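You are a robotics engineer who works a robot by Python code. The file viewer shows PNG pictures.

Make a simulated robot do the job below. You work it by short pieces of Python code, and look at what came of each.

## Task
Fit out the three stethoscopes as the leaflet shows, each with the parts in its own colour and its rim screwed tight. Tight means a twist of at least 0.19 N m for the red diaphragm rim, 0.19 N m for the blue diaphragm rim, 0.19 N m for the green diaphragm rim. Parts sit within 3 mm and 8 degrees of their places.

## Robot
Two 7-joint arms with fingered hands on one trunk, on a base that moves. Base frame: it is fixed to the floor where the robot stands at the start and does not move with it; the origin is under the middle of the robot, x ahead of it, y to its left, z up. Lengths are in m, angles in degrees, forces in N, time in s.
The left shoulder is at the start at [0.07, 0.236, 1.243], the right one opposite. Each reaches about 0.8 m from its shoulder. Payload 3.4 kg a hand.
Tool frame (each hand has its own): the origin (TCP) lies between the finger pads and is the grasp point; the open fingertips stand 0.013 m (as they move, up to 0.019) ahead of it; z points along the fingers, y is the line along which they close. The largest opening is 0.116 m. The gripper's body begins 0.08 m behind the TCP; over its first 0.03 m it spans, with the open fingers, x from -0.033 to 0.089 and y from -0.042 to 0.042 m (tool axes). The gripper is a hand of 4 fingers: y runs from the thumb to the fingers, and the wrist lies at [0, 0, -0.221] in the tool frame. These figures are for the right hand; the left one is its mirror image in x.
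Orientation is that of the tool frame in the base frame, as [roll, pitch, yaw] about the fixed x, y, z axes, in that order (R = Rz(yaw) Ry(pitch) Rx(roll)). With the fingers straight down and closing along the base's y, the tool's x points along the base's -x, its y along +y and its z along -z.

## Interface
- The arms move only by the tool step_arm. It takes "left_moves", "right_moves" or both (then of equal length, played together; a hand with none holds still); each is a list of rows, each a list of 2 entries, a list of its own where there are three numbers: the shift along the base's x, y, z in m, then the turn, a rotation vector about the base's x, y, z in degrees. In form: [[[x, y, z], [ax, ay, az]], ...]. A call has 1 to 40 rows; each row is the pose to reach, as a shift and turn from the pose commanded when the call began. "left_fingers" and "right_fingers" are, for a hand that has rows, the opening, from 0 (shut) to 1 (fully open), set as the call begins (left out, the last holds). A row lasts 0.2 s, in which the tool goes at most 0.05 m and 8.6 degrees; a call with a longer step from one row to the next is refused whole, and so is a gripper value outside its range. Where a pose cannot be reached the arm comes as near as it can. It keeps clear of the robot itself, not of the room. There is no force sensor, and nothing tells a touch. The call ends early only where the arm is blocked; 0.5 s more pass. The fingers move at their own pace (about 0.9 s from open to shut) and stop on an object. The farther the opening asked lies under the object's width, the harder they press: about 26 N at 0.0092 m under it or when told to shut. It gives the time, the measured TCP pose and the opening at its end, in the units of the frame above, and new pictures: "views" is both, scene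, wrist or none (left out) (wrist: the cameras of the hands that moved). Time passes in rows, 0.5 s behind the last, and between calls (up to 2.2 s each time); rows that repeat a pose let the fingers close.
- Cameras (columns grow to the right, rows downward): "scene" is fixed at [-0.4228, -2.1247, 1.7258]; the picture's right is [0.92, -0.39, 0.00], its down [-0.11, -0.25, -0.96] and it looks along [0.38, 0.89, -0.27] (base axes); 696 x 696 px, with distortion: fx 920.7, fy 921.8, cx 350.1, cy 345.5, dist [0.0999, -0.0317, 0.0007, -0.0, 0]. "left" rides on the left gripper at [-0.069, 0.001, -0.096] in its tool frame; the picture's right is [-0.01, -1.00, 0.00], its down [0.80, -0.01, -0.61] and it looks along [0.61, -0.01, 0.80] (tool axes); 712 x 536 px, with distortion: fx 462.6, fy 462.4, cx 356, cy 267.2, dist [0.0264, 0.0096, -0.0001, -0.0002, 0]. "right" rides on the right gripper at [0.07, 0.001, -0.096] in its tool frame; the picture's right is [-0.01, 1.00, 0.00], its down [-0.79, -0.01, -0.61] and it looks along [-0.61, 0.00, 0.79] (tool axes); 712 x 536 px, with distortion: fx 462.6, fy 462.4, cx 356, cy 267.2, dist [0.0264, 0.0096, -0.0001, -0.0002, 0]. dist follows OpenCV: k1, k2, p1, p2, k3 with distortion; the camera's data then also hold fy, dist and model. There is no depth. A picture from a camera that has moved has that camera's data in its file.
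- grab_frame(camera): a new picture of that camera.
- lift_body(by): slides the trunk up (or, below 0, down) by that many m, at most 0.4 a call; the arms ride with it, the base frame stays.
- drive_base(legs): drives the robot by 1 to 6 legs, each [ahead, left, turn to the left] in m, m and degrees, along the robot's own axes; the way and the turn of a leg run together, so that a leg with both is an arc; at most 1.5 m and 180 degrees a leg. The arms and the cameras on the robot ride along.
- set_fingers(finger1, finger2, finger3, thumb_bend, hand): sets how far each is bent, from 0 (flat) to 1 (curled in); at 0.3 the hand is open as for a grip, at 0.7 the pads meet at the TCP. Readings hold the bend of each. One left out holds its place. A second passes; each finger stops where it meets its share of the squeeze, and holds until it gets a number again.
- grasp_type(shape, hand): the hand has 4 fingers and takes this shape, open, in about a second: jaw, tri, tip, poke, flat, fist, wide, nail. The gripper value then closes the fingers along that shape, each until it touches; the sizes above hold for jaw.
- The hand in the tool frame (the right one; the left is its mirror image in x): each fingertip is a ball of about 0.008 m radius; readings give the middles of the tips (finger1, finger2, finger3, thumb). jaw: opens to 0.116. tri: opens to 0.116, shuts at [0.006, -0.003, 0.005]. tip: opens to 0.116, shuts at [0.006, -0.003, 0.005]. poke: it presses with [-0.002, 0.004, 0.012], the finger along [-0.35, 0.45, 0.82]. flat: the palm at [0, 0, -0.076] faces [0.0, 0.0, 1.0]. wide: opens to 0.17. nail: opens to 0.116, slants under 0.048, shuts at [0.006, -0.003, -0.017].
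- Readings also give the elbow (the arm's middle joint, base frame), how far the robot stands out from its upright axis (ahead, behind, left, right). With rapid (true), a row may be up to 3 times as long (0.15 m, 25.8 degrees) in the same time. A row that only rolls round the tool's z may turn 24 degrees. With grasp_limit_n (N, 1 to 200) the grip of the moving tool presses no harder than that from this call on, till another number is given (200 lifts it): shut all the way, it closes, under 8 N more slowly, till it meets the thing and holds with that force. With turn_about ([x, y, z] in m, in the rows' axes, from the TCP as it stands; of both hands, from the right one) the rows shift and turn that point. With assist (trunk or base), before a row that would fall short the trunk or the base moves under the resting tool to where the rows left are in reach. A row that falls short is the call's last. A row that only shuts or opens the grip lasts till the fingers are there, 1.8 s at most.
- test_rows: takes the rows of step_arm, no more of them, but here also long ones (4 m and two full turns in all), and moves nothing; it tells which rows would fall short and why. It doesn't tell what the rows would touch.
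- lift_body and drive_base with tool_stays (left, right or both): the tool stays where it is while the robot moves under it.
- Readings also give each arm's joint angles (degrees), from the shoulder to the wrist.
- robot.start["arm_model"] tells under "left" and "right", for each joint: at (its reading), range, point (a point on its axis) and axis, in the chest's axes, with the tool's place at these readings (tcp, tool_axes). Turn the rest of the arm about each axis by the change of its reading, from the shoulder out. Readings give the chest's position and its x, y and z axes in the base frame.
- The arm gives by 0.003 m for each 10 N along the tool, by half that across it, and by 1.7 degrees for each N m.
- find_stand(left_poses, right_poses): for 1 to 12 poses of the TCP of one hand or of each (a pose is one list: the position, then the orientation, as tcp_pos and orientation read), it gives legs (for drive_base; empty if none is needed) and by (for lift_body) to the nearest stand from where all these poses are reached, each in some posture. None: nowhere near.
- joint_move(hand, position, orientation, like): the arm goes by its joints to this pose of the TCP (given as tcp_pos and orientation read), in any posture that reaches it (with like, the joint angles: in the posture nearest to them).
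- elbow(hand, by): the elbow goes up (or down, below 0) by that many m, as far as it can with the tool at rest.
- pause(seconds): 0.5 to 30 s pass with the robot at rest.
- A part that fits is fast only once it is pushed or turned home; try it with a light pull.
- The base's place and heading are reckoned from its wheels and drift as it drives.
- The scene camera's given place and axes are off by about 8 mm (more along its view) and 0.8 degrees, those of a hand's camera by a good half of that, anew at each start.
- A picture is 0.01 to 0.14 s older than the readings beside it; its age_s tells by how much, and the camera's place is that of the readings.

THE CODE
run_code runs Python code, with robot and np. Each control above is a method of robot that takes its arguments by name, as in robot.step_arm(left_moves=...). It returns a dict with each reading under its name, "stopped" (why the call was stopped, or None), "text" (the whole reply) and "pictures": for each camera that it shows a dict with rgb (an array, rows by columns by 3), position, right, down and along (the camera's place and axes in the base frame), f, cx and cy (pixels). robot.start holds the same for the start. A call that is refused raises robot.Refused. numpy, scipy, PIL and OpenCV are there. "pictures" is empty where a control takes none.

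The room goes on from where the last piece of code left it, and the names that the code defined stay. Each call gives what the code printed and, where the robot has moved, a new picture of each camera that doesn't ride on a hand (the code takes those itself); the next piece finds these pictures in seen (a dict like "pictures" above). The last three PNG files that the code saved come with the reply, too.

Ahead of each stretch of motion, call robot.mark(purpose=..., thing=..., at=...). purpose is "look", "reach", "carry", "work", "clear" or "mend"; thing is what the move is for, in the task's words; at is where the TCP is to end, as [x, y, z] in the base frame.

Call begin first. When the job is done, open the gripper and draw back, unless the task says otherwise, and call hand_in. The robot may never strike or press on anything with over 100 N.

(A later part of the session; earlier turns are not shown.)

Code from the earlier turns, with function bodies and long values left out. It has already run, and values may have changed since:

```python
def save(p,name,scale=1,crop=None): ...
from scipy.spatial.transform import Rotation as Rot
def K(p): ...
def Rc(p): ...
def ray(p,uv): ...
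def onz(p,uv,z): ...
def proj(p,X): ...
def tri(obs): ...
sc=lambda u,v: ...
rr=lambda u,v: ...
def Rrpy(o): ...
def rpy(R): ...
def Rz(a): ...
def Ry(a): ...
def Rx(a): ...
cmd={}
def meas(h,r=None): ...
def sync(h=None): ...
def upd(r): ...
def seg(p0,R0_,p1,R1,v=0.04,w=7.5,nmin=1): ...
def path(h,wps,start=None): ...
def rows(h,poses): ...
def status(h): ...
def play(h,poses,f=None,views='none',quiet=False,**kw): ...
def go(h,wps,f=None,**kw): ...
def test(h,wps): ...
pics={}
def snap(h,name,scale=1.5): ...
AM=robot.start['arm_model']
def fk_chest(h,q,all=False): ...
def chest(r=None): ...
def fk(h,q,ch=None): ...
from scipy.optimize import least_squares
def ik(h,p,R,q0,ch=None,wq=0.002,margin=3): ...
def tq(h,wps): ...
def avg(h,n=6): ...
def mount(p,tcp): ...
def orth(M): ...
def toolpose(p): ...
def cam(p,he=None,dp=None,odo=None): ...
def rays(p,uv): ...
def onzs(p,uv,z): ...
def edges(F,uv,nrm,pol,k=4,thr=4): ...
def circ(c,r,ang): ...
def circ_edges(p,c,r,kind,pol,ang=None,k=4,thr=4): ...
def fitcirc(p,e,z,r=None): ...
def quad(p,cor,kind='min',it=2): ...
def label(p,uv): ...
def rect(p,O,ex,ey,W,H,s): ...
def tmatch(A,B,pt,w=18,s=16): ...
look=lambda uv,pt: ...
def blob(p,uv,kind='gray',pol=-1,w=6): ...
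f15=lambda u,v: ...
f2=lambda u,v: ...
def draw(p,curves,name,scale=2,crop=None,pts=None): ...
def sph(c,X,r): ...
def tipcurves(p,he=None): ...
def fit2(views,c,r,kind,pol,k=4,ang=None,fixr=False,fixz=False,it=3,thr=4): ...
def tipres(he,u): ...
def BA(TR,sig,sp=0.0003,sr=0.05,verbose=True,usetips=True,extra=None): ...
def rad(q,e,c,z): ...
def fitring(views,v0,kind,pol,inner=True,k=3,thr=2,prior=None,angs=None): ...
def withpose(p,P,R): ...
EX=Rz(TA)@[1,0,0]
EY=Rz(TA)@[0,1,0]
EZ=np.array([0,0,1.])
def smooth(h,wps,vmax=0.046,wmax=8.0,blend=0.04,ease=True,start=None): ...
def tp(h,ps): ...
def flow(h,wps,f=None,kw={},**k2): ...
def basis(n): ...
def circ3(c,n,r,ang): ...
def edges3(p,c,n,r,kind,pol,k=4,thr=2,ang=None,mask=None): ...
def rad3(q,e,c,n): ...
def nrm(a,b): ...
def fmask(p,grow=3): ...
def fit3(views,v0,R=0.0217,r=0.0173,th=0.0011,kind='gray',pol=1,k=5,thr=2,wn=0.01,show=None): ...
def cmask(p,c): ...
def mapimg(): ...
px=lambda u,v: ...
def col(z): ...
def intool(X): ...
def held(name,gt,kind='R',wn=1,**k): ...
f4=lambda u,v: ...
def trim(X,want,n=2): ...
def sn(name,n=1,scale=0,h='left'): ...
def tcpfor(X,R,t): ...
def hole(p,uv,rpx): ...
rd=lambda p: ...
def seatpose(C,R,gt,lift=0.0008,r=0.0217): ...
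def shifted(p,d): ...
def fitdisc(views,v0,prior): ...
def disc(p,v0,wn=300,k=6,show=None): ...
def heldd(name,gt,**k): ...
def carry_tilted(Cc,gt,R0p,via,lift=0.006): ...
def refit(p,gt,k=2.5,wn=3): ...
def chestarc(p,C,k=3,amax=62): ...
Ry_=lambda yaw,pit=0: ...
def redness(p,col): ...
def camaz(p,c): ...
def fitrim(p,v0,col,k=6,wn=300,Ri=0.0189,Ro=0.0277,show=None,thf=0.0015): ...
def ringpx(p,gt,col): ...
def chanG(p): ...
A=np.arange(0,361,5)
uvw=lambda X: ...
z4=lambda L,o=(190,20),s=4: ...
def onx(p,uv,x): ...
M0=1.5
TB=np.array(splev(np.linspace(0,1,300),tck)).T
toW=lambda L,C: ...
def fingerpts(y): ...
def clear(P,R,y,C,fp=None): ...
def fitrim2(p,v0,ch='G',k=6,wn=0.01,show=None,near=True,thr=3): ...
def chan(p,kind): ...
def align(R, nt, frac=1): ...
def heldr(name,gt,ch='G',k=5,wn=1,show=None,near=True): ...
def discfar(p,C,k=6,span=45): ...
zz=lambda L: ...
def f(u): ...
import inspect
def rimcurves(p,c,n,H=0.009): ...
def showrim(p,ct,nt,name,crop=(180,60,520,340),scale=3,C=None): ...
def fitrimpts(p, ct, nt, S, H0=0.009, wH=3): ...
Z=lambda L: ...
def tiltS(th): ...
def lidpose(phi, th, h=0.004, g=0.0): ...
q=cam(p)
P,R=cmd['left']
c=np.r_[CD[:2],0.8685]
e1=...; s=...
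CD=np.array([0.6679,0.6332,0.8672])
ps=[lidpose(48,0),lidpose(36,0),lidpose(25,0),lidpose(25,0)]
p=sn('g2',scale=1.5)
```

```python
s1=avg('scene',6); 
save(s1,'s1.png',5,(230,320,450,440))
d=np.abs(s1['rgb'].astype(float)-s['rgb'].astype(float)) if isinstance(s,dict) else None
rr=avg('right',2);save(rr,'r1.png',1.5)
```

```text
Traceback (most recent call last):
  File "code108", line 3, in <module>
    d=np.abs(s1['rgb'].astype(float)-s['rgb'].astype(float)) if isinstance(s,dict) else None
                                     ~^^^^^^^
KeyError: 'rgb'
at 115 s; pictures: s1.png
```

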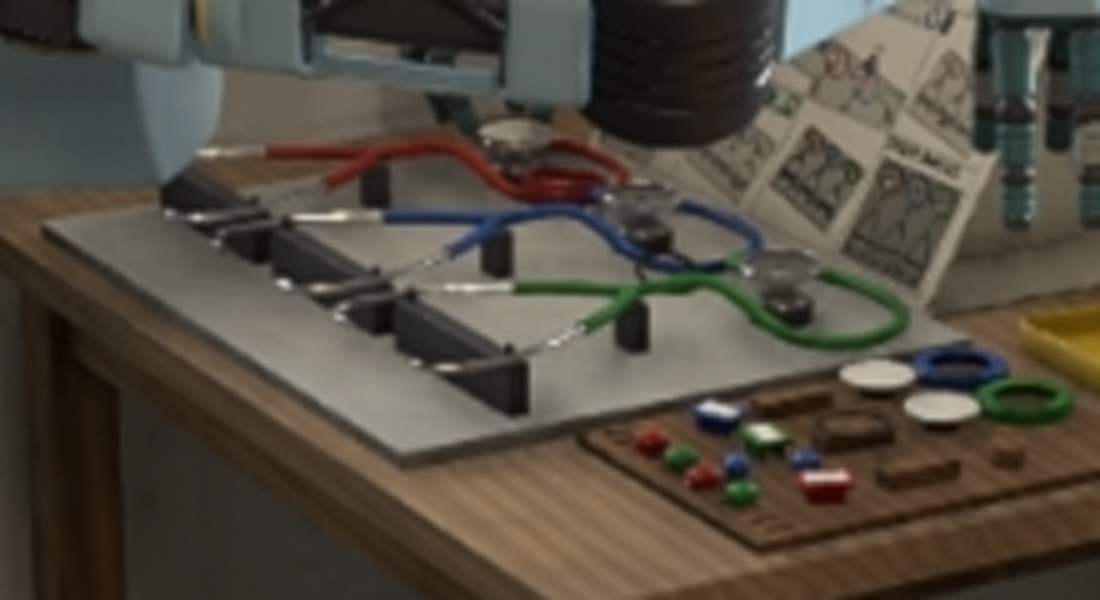

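```python
P,R=cmd['left']
tgt=np.array([0.676,0.572,0.935])
robot.mark(purpose='mend',thing='red diaphragm rim',at=tgt.tolist())
ps=smooth('left',[(P+[0,0,0.035],R),(tgt,R)],vmax=0.04,blend=0.02)
r=play('left',ps+[ps[-1]],0.55)
p=sn('g3',scale=1.5);print(p['tips'])
```

```text
left t=116.9 pos [0.6722 0.5717 0.9353] rpy [-179.7, 0.0, 95.3] err mm [-3.8 -0.3  0.3] deg [-0.03  0.3   0.1 ] w 0.0629 q [-8.2, 58.3, 35.8, 73.4, -128.3, 102.4, 172.7] elb [0.3823, 0.4846, 1.1111] stopped None
[[-0.0186  0.0399  0.0043]
 [ 0.0189  0.039   0.0047]
 [ 0.0191 -0.0402  0.0044]
 [-0.0187 -0.0396  0.0038]]
at 117 s; pictures: scene, g3.png
```

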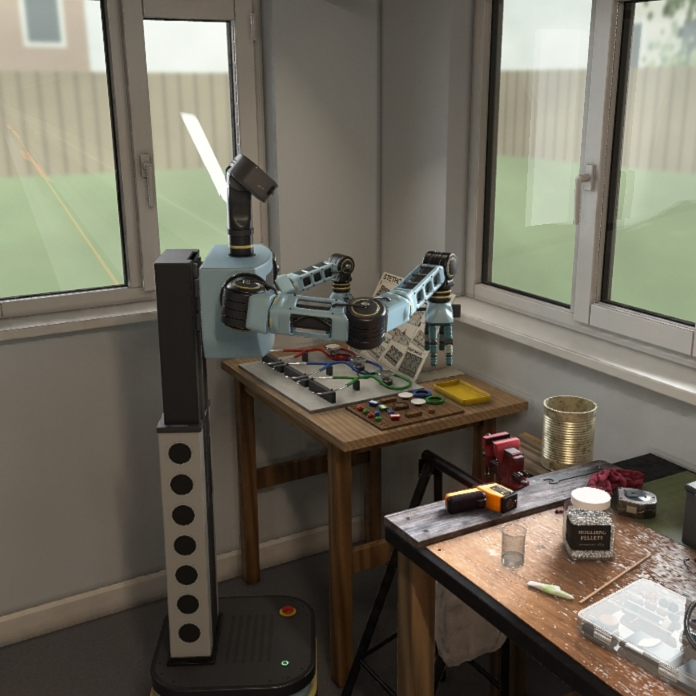

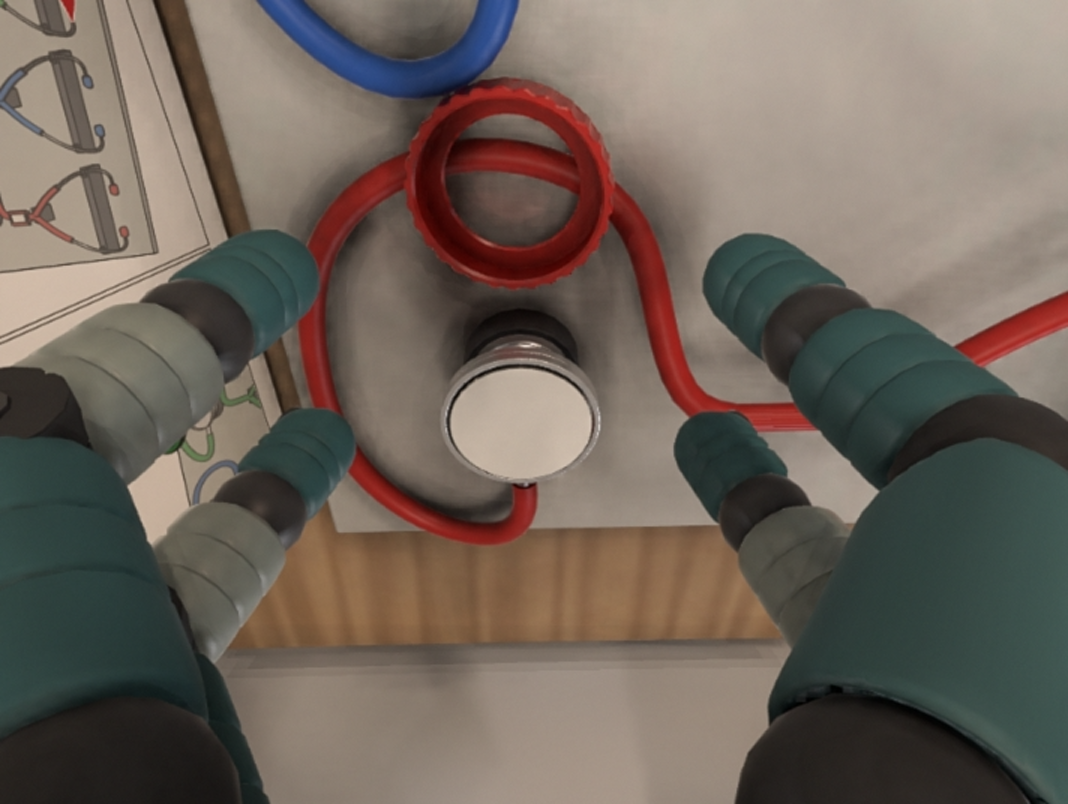

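```python
save(p,'g3z.png',4,(240,20,450,220))
for k,v_ in pics.items():
    if 'tips' in v_ and k[0] in 'cdef': print(k,np.round(v_['tips'][:,1]*1e3,1),np.round(v_['tips'][:,2]*1e3,1),np.round(v_['cmd'][0],4))
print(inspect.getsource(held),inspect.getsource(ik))
print(np.round(TB,0) if not isinstance(TB,(list,dict)) else TB)
```

```text
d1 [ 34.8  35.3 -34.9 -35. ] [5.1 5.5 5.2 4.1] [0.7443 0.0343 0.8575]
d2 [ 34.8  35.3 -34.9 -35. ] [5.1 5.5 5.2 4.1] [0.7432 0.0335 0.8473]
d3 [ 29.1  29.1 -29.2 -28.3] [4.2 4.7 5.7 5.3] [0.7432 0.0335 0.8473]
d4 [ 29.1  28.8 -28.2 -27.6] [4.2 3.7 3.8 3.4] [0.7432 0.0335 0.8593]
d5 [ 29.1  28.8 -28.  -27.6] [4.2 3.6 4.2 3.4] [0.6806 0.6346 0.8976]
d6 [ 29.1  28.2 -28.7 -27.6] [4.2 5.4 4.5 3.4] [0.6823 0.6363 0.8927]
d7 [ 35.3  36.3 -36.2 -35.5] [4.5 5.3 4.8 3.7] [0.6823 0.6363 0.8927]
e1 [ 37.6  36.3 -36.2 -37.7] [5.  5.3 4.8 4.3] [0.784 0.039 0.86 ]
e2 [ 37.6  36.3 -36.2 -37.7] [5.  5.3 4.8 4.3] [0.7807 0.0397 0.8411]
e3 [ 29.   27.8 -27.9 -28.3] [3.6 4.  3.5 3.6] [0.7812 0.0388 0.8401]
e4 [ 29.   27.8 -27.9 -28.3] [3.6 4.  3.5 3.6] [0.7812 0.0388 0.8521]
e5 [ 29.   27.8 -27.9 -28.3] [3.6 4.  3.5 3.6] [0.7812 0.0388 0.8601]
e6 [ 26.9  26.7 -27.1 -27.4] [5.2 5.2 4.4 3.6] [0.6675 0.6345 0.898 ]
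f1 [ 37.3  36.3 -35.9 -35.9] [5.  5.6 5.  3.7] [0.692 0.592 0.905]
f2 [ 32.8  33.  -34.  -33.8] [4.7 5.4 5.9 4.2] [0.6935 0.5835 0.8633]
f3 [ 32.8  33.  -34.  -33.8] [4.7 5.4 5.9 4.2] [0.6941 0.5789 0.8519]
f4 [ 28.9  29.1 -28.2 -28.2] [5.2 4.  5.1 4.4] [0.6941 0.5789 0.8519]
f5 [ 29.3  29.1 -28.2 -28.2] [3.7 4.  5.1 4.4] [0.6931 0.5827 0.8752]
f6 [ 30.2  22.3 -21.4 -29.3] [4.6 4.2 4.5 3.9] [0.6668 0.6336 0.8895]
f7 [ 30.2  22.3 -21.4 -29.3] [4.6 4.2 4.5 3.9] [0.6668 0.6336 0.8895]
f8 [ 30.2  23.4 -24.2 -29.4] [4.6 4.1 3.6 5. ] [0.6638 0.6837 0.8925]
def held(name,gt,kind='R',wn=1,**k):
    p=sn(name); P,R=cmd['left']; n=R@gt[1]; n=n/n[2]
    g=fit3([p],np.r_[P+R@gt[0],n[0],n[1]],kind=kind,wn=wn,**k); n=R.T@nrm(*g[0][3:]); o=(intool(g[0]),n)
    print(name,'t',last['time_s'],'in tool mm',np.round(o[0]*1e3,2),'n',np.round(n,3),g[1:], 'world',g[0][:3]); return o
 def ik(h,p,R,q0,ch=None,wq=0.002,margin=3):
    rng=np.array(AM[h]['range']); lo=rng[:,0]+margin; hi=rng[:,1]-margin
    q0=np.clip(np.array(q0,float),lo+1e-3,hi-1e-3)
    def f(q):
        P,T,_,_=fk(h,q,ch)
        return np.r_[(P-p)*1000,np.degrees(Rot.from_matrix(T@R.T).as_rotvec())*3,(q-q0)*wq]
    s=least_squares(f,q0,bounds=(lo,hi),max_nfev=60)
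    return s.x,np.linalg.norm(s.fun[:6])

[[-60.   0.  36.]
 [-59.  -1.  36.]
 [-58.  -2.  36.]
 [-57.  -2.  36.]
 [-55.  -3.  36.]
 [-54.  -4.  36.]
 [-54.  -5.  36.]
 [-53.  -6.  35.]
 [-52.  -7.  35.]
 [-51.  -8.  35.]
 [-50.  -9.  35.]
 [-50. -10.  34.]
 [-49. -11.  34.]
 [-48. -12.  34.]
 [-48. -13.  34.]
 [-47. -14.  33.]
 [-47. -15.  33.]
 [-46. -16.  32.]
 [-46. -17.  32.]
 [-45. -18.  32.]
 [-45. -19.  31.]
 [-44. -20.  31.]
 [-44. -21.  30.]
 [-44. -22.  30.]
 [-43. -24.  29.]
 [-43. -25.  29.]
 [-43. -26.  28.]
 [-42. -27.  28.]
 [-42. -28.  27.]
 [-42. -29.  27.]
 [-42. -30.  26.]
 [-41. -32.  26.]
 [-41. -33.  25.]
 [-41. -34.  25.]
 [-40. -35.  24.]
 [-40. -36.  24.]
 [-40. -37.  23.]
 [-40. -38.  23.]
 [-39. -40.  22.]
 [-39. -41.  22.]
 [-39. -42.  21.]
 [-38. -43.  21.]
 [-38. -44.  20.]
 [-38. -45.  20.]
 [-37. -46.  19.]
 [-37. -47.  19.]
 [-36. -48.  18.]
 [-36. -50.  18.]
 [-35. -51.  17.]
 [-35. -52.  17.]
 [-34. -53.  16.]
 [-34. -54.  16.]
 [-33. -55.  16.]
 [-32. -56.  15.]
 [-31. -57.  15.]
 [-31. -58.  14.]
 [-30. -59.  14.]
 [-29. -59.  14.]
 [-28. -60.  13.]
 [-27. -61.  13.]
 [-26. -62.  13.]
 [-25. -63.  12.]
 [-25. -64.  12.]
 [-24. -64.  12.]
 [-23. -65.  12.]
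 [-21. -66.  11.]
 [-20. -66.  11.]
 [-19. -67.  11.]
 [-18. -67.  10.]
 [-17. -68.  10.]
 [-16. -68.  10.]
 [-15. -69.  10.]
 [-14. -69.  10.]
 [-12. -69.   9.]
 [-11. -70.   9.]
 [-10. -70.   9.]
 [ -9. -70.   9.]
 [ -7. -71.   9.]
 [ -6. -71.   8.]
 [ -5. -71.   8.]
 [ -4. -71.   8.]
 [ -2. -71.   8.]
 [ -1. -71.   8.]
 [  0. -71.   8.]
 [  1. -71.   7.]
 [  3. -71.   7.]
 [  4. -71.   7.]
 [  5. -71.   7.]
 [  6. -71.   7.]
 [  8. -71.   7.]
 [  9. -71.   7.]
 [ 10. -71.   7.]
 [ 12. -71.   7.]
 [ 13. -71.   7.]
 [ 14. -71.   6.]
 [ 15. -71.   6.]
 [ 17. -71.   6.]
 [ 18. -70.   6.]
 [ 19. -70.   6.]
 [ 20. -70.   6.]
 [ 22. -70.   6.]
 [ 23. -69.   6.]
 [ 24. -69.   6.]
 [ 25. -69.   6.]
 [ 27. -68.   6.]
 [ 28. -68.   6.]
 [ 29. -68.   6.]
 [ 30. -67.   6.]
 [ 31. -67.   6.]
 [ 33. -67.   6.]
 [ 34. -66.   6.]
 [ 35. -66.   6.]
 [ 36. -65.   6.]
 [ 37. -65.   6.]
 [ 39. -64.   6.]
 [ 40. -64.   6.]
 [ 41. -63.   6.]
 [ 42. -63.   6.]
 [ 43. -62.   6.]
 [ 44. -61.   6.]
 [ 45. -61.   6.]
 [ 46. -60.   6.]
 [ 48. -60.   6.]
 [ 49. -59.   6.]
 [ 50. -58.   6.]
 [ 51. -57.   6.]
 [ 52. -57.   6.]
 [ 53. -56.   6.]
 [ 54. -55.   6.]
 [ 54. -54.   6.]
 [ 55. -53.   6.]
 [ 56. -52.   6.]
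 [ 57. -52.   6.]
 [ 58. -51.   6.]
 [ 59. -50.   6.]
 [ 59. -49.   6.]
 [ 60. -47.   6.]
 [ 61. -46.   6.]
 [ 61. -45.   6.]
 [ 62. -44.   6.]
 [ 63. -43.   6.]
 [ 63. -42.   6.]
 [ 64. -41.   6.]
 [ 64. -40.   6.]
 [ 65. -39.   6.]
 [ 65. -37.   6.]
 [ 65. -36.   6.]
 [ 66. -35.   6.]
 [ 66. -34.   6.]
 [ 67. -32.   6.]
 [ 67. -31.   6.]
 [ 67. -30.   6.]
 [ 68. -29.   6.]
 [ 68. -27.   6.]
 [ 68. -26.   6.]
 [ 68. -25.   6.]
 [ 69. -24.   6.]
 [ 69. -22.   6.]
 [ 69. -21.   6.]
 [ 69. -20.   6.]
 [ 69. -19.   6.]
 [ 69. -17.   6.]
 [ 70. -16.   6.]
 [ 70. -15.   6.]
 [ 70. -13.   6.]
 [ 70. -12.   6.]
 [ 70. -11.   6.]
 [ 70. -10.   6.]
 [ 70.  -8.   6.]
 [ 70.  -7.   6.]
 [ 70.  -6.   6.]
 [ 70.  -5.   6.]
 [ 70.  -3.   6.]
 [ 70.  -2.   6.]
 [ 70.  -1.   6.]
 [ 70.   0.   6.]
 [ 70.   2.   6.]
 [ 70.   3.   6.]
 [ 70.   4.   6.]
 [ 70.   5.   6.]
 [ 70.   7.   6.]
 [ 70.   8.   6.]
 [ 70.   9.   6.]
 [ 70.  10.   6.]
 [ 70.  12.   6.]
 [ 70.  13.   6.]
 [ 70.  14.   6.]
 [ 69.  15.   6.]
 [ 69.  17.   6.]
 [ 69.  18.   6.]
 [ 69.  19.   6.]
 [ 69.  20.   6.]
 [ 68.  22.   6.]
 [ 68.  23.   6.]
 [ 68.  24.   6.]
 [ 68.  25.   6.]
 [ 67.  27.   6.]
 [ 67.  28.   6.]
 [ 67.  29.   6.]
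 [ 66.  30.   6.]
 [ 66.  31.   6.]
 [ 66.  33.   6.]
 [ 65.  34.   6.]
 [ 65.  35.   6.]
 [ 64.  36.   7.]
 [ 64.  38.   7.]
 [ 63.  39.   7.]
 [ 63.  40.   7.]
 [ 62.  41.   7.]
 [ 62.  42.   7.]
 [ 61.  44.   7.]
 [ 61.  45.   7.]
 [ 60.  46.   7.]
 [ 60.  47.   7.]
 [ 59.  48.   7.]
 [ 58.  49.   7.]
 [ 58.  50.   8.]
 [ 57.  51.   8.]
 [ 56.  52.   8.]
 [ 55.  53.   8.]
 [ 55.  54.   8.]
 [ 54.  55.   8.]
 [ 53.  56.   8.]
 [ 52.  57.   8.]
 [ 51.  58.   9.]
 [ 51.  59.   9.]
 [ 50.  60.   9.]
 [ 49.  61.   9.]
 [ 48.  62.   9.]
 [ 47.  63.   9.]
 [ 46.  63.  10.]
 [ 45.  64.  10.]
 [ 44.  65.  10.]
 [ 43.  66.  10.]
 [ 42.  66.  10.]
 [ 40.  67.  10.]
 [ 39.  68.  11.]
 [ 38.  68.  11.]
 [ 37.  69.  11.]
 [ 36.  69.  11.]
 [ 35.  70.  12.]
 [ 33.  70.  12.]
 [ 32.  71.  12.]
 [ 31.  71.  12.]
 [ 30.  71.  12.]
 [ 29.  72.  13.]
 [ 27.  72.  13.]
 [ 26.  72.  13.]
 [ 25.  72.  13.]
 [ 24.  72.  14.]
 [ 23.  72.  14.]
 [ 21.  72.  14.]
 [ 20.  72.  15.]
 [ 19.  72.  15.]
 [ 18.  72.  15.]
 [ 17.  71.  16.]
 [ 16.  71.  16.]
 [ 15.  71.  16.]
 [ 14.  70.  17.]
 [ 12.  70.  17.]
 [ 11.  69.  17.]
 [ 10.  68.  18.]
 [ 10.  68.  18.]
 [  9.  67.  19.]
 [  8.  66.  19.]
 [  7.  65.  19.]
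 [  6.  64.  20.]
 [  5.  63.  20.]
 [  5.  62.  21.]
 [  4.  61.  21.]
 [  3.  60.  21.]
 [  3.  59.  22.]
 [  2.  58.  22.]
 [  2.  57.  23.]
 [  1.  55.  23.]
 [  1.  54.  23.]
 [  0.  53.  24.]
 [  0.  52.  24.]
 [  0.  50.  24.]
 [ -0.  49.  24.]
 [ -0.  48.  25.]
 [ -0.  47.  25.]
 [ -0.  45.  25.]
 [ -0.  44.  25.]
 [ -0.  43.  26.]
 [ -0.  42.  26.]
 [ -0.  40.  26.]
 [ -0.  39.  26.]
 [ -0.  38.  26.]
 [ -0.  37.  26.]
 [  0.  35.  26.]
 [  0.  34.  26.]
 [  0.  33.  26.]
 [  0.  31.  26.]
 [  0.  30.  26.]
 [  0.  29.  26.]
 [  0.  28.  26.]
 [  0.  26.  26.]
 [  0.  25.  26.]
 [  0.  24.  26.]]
at 117 s; pictures: g3z.png
```

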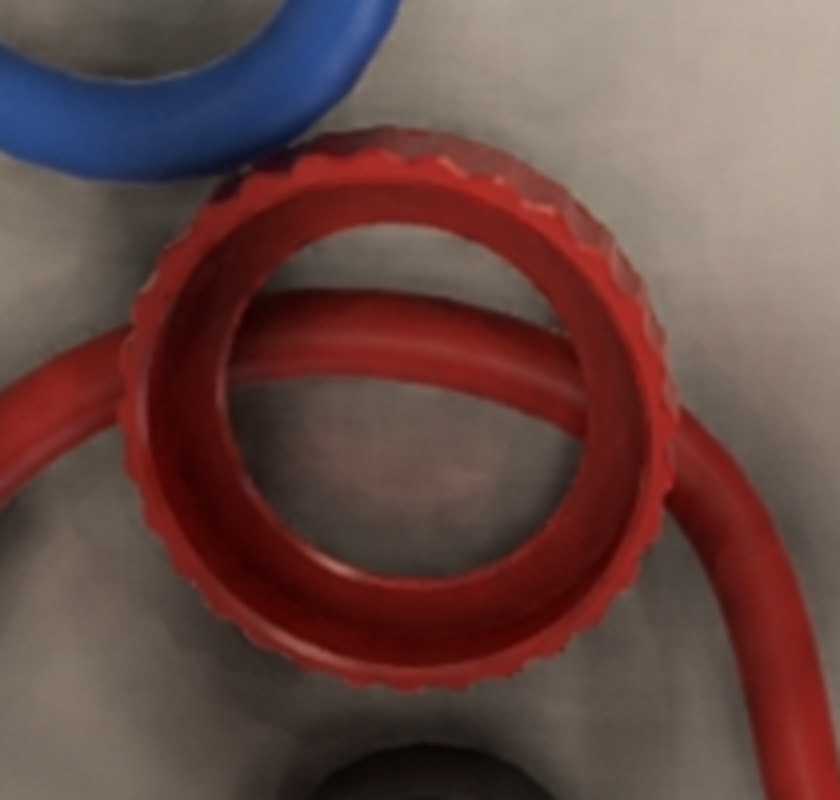

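```python
def fitcircs(views,c0,n0,wn=0.0,verbose=True):
    # views: list of (pic, [(pixels, depth below top face, radius)]); c = top-face centre, n = top normal (world)
    n0=np.array(n0,float);n0/=np.linalg.norm(n0);a,b=basis(n0)
    def un(u):
        n=n0+a*u[3]+b*u[4];return np.array(c0)+u[:3]*1e-3,n/np.linalg.norm(n)
    def f(u):
        c,n=un(u);o=[]
        for p_,S in views:
            q=cam(p_)
            for px,d,r in S:
                if len(px): o.append((rad3(q,np.array(px,float),c-n*d,n)-r)*1000)
        return np.r_[np.concatenate(o),u[3:5]*wn]
    s=least_squares(f,np.zeros(5),loss='soft_l1',f_scale=0.2,x_scale=[1,1,1,.03,.03])
    c,n=un(s.x)
    if verbose: print('c',np.round(c,4),'n',np.round(n,3),'med res mm',np.round(np.median(np.abs(s.fun)),3),len(s.fun))
    return c,n
Z=lambda L:z4(L,(240,20),4)
S=[(Z([(400,223),(300,255),(235,340),(228,410),(260,500),(330,560),(420,579),(520,555),(585,470),(585,380),(540,285),(470,235)]),0.0007,0.019),
   (Z([(390,183),(270,212),(185,290),(150,400),(175,510),(250,603),(400,667),(520,650),(610,570),(648,450),(625,330),(560,243),(480,198)]),0.009,0.0251)]
c0=onz(cam(p),z4([(405,410)],(240,20),4)[0],0.846)
cR,nR=fitcircs([(p,S)],c0,[0,-0.2,-1])
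draw(p,rimcurves(p,cR,nR),'g3o.png',4,(240,20,450,220))
CR=np.r_[CD[:2],0.866]
def uvh(X,C=CR): X=np.array(X); return np.round([(X-C)@EX*1e3,(X-C)@EY*1e3,(X[2]-C[2]+0.036)*1e3],1)
print(uvh(cR),uvh(cR-nR*0.0045),np.round([nR@EX,nR@EY,nR[2]],3),M0)
```

```text
c [0.6781 0.5681 0.8437] n [-0.088 -0.045 -0.995] med res mm 0.12 27
[  2.  -65.9  13.7] [  2.4 -65.7  18.2] [-0.093 -0.034 -0.995] 1.5
at 117 s; pictures: g3o.png
```

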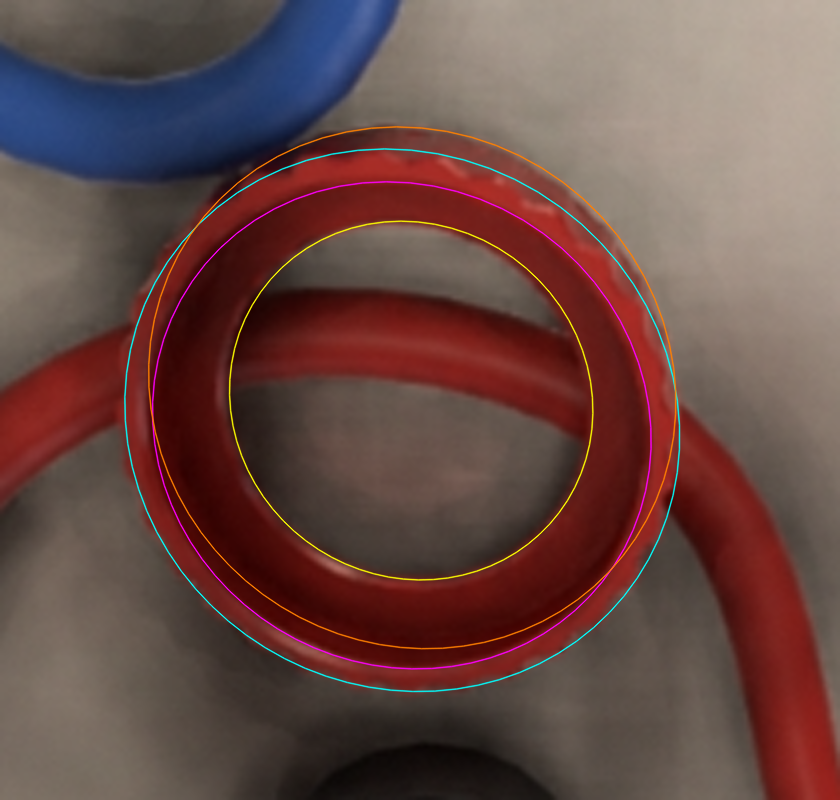

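```python
FAR=np.array([0.019,0,0.0046])
def pickR(n,yaw,pit):
    up=-np.array(n) if n[2]<0 else np.array(n)
    ax=np.cross(EZ,up);Rl=Rot.from_rotvec(ax/np.linalg.norm(ax)*np.arcsin(np.linalg.norm(ax))).as_matrix()
    return Rl@Ry_(yaw,pit)
nR2=-(EZ+0.115*EX+0.03*EY);nR2/=np.linalg.norm(nR2)
Xm=cR-nR*0.0045
for yaw in(105,110,115,120):
  for pit in(-45,):
    Rk=pickR(nR2,yaw,pit);Pk=tcpfor(Xm,Rk,FAR)
    print(yaw,pit,np.round(clear(Pk,Rk,0.040,CR),1).tolist(),np.round(clear(Pk,Rk,0.034,CR),1).tolist())
Rk=pickR(nR2,113,-45);Pk=tcpfor(Xm,Rk,FAR)
print(Rk[:,2],Pk,ik('left',Pk,Rk,[0,58,30,70,-128,90,10]))
for t in[(0.033,0.042,-0.076),(0.033,-0.042,-0.076),(0.033,0.042,-0.11),(0.033,-0.042,-0.11),(0.04,0,-0.221)]: print(uvh(Pk+Rk@np.array(t)))
# near pair closing further in
print(np.round(clear(Pk,Rk,0.024,CR),1).tolist())
```

```text
105 -45 [[32.3, 30.4, 14.3], [16.1, 39.8, 32.3], [-2.3, 3.7, 38.3], [7.0, 13.1, 45.1]] [[35.2, 31.1, 11.0], [15.4, 39.1, 27.5], [-1.0, 4.4, 36.2], [3.1, 12.4, 43.5]]
110 -45 [[34.7, 30.7, 10.1], [18.1, 40.1, 36.1], [-0.2, 3.7, 35.1], [9.0, 13.1, 39.0]] [[37.6, 31.4, 7.3], [16.7, 39.4, 31.1], [0.8, 4.4, 33.5], [4.9, 12.4, 37.7]]
115 -45 [[37.2, 31.0, 5.9], [20.1, 40.3, 39.9], [2.1, 3.8, 31.9], [10.9, 13.1, 33.0]] [[39.9, 31.7, 3.7], [18.3, 39.6, 34.7], [3.0, 4.5, 30.7], [6.5, 12.4, 32.0]]
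120 -45 [[39.7, 31.4, 1.8], [22.2, 40.5, 43.5], [4.5, 3.9, 28.7], [12.7, 13.0, 27.2]] [[42.3, 32.1, 0.4], [20.0, 39.8, 38.1], [5.1, 4.6, 27.9], [8.1, 12.3, 26.5]]
[-0.4325  0.5804 -0.69  ] [0.6752 0.5778 0.865 ] (array([  36.0602,   51.128 ,  -29.1757,   39.9125, -158.4863,  101.7468,   24.7529]), np.float64(0.0014514329738612517))
[  -4.5 -142.3   68.7]
[  72.2 -109.6   58.9]
[   7.6 -163.7   92.2]
[  84.3 -131.    82.4]
[  86.9 -222.   158.9]
[[40.7, 32.8, 3.1], [17.5, 38.4, 25.1], [2.7, 5.6, 30.7], [0.3, 11.2, 32.8]]
at 117 s; pictures: none, as the robot has not moved
```

```python
Rk=pickR(nR2,114,-45);Pk=tcpfor(Xm,Rk,FAR)
P,R=cmd['left']
ps=smooth('left',[(np.array([0.676,0.575,0.925]),Ry_(190,-10)),(np.array([0.6755,0.577,0.905]),Ry_(130,-38)),(Pk+[0,0,0.016],Rk)],wmax=8.2,blend=0.0)
print(len(ps),tp('left',ps+[(Pk,Rk)]))
print(AM['left']['range'])
print(min(clear(a,b,0.04,CR).min() for a,b in ps))
```

```text
21 every row is in reach
[[-66.0, 170.0], [-23.0, 147.0], [-147.0, 147.0], [2.0, 144.0], [-164.0, 164.0], [-115.0, 115.0], [-172.0, 172.0]]
14.39260612719282
at 117 s; pictures: scene
```

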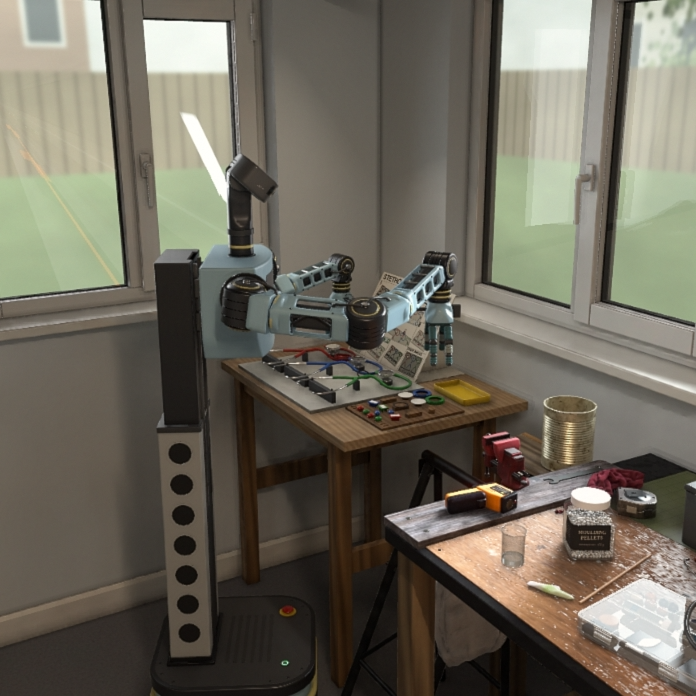

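```python
X1=tri([(cam(pics['g0']),np.array([55,70])/1.5),(cam(pics['g3']),np.array([250,398])/1.5)]) if True else None
print(X1)
b1=onz(cam(pics['g3']),np.array([212,246])/1.5,0.83);print(uvh(b1))
save(s1,'s1.png',5,(340,255,460,400))
```

```text
(array([0.762 , 0.6545, 0.8374]), [array([-6.7,  1.9]), array([ 3.4, -1.7])])
[ 97.6 -43.4  -0. ]
at 117 s; pictures: s1.png
```

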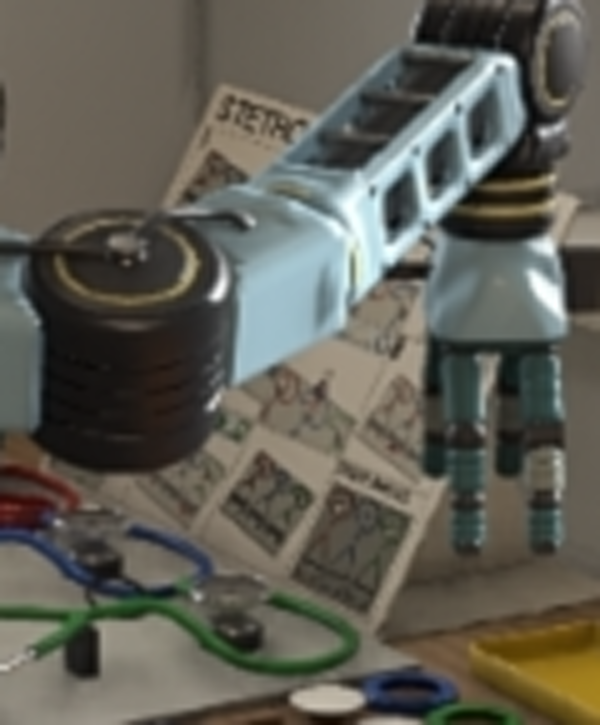

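```python
robot.mark(purpose='mend',thing='red diaphragm rim',at=Pk.round(4).tolist())
r=play('left',ps+[ps[-1]],0.55)
p=sn('g4',scale=1.5);print(p['tips'])
draw(p,rimcurves(p,cR,nR2)+tipcurves(p),'g4o.png',3,(190,130,510,400))
```

```text
left t=122.0 pos [0.6723 0.5773 0.8813] rpy [170.1, 45.8, -66.0] err mm [-2.8 -0.4  0.3] deg [-0.    0.23 -0.15] w 0.0629 q [39.4, 58.8, -45.4, 46.4, -142.3, 103.2, 30.5] elb [0.4792, 0.4262, 1.1284] stopped None
[[-0.0186  0.0399  0.0043]
 [ 0.0189  0.039   0.0047]
 [ 0.0191 -0.0402  0.0044]
 [-0.0187 -0.0396  0.0038]]
at 122 s; pictures: scene, g4.png, g4o.png
```

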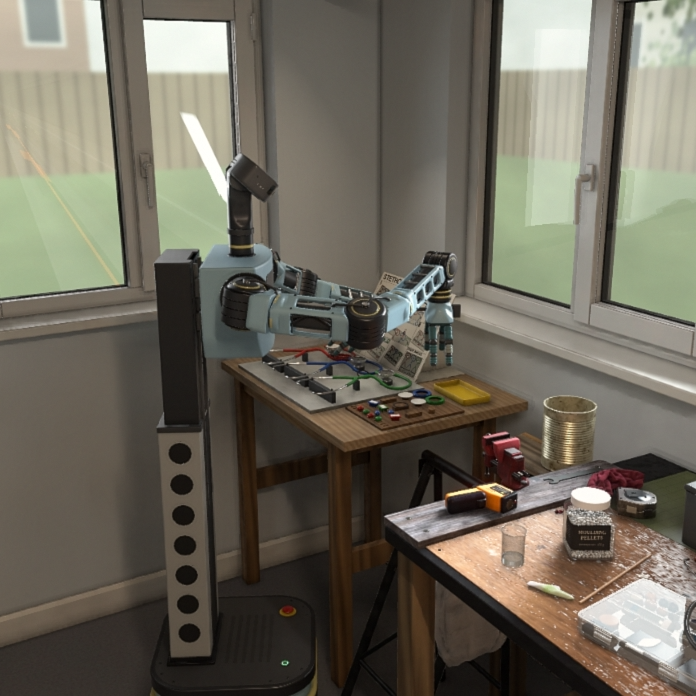

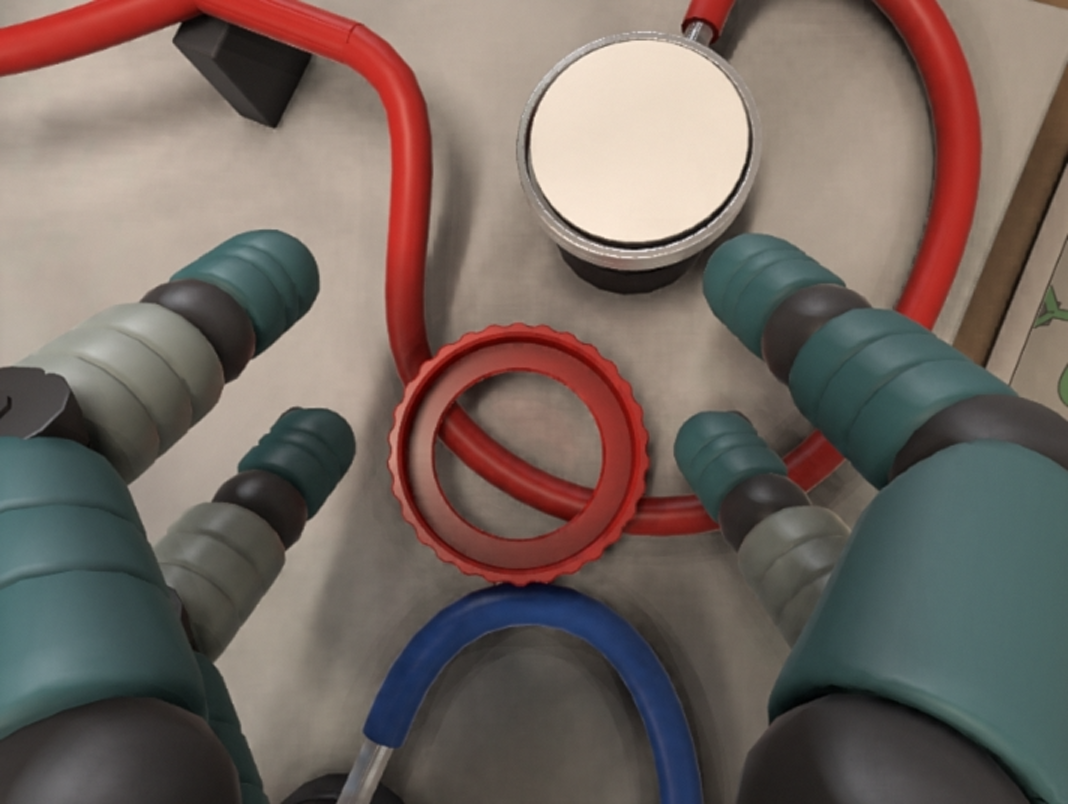

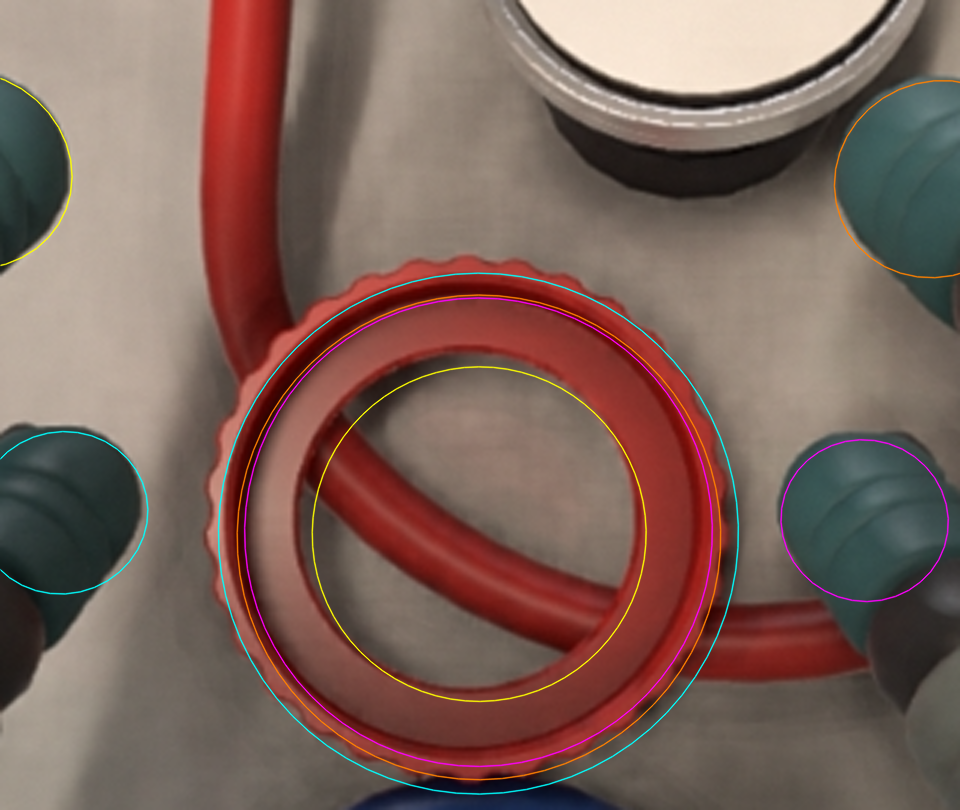

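```python
def blobring(p,c,n,ch='r'):
    q=cam(p)
    eh=edges3(q,c,n,0.019,ch,1,8,3,ang=np.arange(0,360,4.))
    eo=edges3(q,c-n*0.009,n,0.0279,ch,-1,8,3,ang=np.arange(0,360,1.5))
    return eh,eo
c,n=cR.copy(),nR2.copy()
Z=lambda L:z4(L,(190,130),3)
c,n=fitcircs([(p,[(Z([(470,352),(300,515),(470,688),(635,520),(350,402),(586,402)]),0,0.019),(Z([(470,258),(209,515),(727,520),(470,779)]),0.009,0.028)])],c,n,wn=30)
for it in range(3):
    eh,eo=blobring(p,c,n)
    c,n=fitcircs([(p,[(eh,0.0,0.019),(eo,0.009,0.0279)])],c,n,wn=10)
draw(p,rimcurves(p,c,n)+tipcurves(p),'g4o.png',3,(190,130,510,400),pts=np.vstack([eh,eo[::3]]))
print(uvh(c),uvh(c-n*0.0045),intool(c-n*0.0045)*1e3,[n@EX,n@EY])
q=cam(p)
e1=circ_edges(q,np.r_[CD[:2]+[-.001,.002],0.8682],0.0216,'gray',-1,np.arange(0,360,3.),9,8)
s_=least_squares(lambda u:(rad(q,e1,u[:2],u[2])-0.0216)*1000,np.r_[CD[:2],0.8672],loss='cauchy',f_scale=.15,x_scale=1e-3);print('disc',s_.x,np.median(np.abs(s_.fun)),len(e1))
```

```text
c [0.6763 0.5688 0.8439] n [-0.11  -0.044 -0.993] med res mm 0.03 12
c [0.6764 0.5689 0.843 ] n [-0.323 -0.098 -0.941] med res mm 0.325 312
c [0.6764 0.5689 0.8428] n [-0.346 -0.066 -0.936] med res mm 0.407 332
c [0.6764 0.5689 0.8428] n [-0.347 -0.07  -0.935] med res mm 0.39 332
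[  0.3 -64.9  12.8] [  1.9 -64.8  17. ] [30.5524 -2.0003 17.2296] [np.float64(-0.35281099560114276), np.float64(-0.025579200192634516)]
disc [0.6675 0.6346 0.8697] 0.03173880369406433 120
at 122 s; pictures: g4o.png
```

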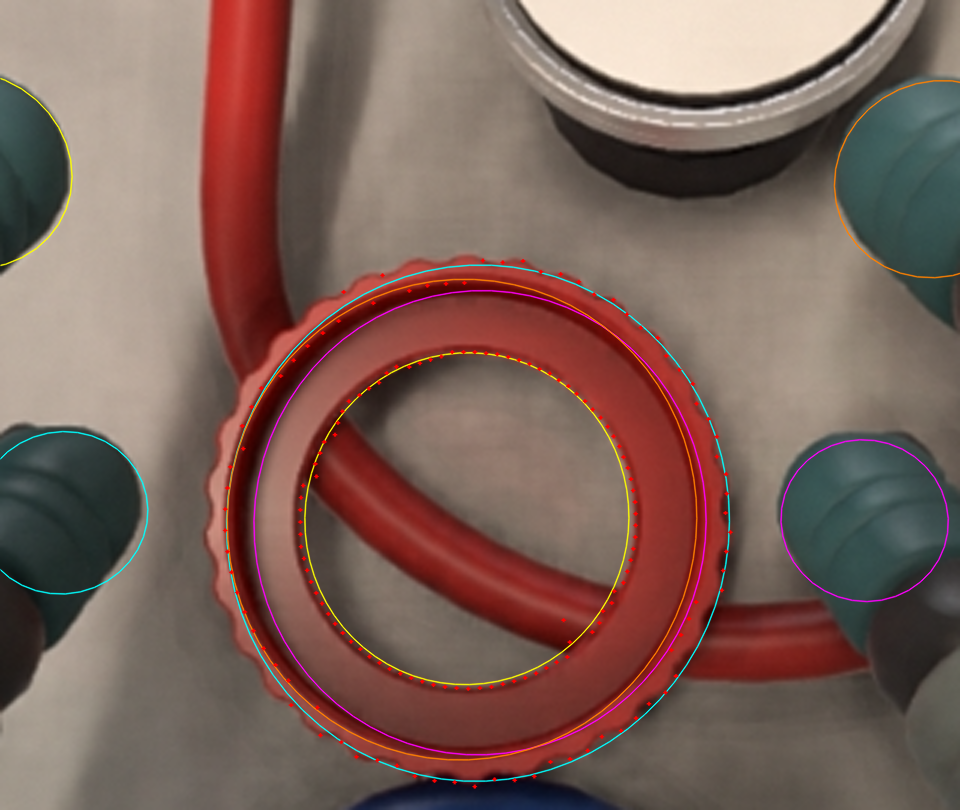

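```python
cR=np.array([0.6763,0.5688,0.8439]);nR=np.array([-0.11,-0.044,-0.993]);nR/=np.linalg.norm(nR)
Xm=cR-nR*0.0045
Pk=tcpfor(Xm,Rk,FAR);print(np.round(clear(Pk,Rk,0.04,CR),1).tolist())
P,R=cmd['left']
r=play('left',[((P+Pk)/2,Rk),(Pk,Rk),(Pk,Rk)])
p=sn('g5');print(p['tips'])
draw(p,rimcurves(p,cR,nR)+tipcurves(p),'g5o.png',3,(170,130,530,420))
```

```text
[[37.9, 31.1, 4.9], [19.6, 40.4, 39.4], [2.8, 3.9, 30.9], [10.6, 13.3, 35.9]]
left t=122.9 pos [0.6703 0.5781 0.8657] rpy [170.2, 45.8, -66.0] err mm [-3.1 -0.3  0.6] deg [ 0.03  0.17 -0.22] w 0.0629 q [39.2, 57.0, -46.0, 43.2, -142.7, 100.8, 30.6] elb [0.4839, 0.4174, 1.125] stopped None
[[-0.0186  0.0399  0.0043]
 [ 0.0189  0.039   0.0047]
 [ 0.0191 -0.0402  0.0044]
 [-0.0187 -0.0396  0.0038]]
at 123 s; pictures: scene, g5o.png
```

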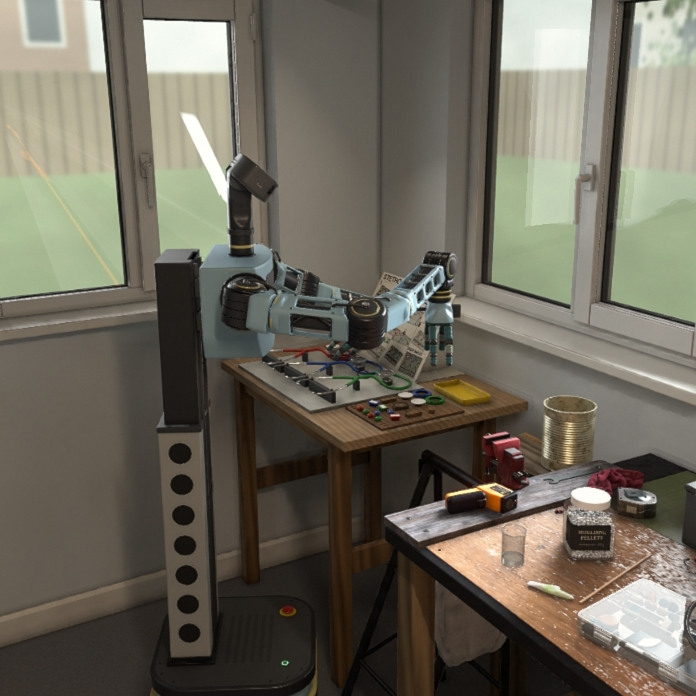

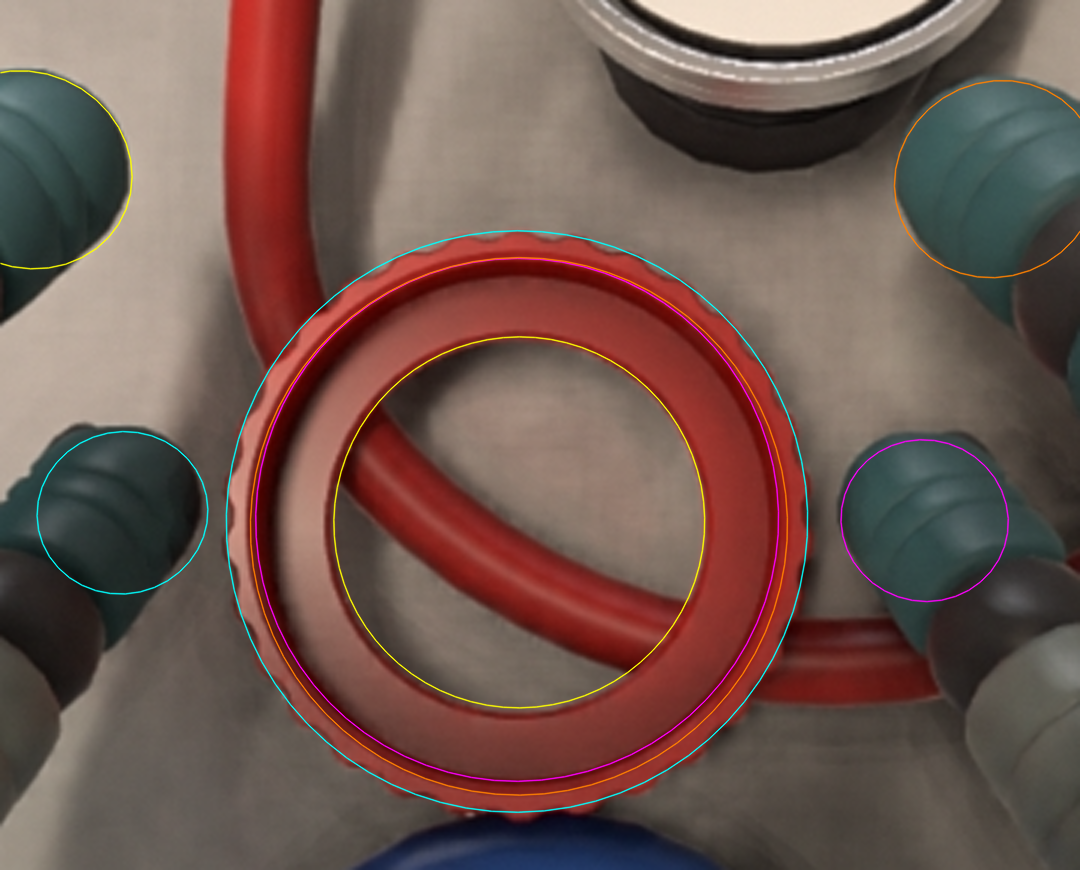

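```python
q=cam(p)
c,n=cR.copy(),nR.copy()
for it in range(3):
    eh=edges3(q,c,n,0.019,'r',1,3,3,ang=np.arange(0,360,4.))
    ei=edges3(q,c-n*0.009,n,0.0251,'R',1,2.5,3,ang=np.arange(0,360,4.))
    c,n=fitcircs([(p,[(eh,0.0,0.019),(ei,0.009,0.0251)])],c,n,wn=30)
draw(p,rimcurves(p,c,n)+tipcurves(p),'g5o.png',3,(170,130,530,420),pts=np.vstack([eh,ei]))
P,R=cmd['left']
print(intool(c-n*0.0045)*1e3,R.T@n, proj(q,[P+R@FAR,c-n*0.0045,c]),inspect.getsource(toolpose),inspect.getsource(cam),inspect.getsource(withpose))
```

```text
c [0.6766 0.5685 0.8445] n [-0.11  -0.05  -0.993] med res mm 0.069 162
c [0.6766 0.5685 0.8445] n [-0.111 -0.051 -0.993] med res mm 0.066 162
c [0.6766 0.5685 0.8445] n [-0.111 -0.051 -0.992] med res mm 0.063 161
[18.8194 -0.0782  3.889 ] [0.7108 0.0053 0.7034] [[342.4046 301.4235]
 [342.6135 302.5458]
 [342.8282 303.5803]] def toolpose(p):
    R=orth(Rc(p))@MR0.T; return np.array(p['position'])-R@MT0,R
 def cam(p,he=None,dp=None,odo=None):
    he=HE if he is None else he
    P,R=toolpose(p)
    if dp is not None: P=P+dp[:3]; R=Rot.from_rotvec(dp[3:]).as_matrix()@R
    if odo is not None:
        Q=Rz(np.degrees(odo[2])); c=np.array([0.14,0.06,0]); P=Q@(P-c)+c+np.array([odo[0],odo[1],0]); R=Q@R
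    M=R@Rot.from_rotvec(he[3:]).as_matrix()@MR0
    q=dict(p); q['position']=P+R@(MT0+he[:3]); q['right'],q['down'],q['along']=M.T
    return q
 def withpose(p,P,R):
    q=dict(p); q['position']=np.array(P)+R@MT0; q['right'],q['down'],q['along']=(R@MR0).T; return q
at 123 s; pictures: g5o.png
```

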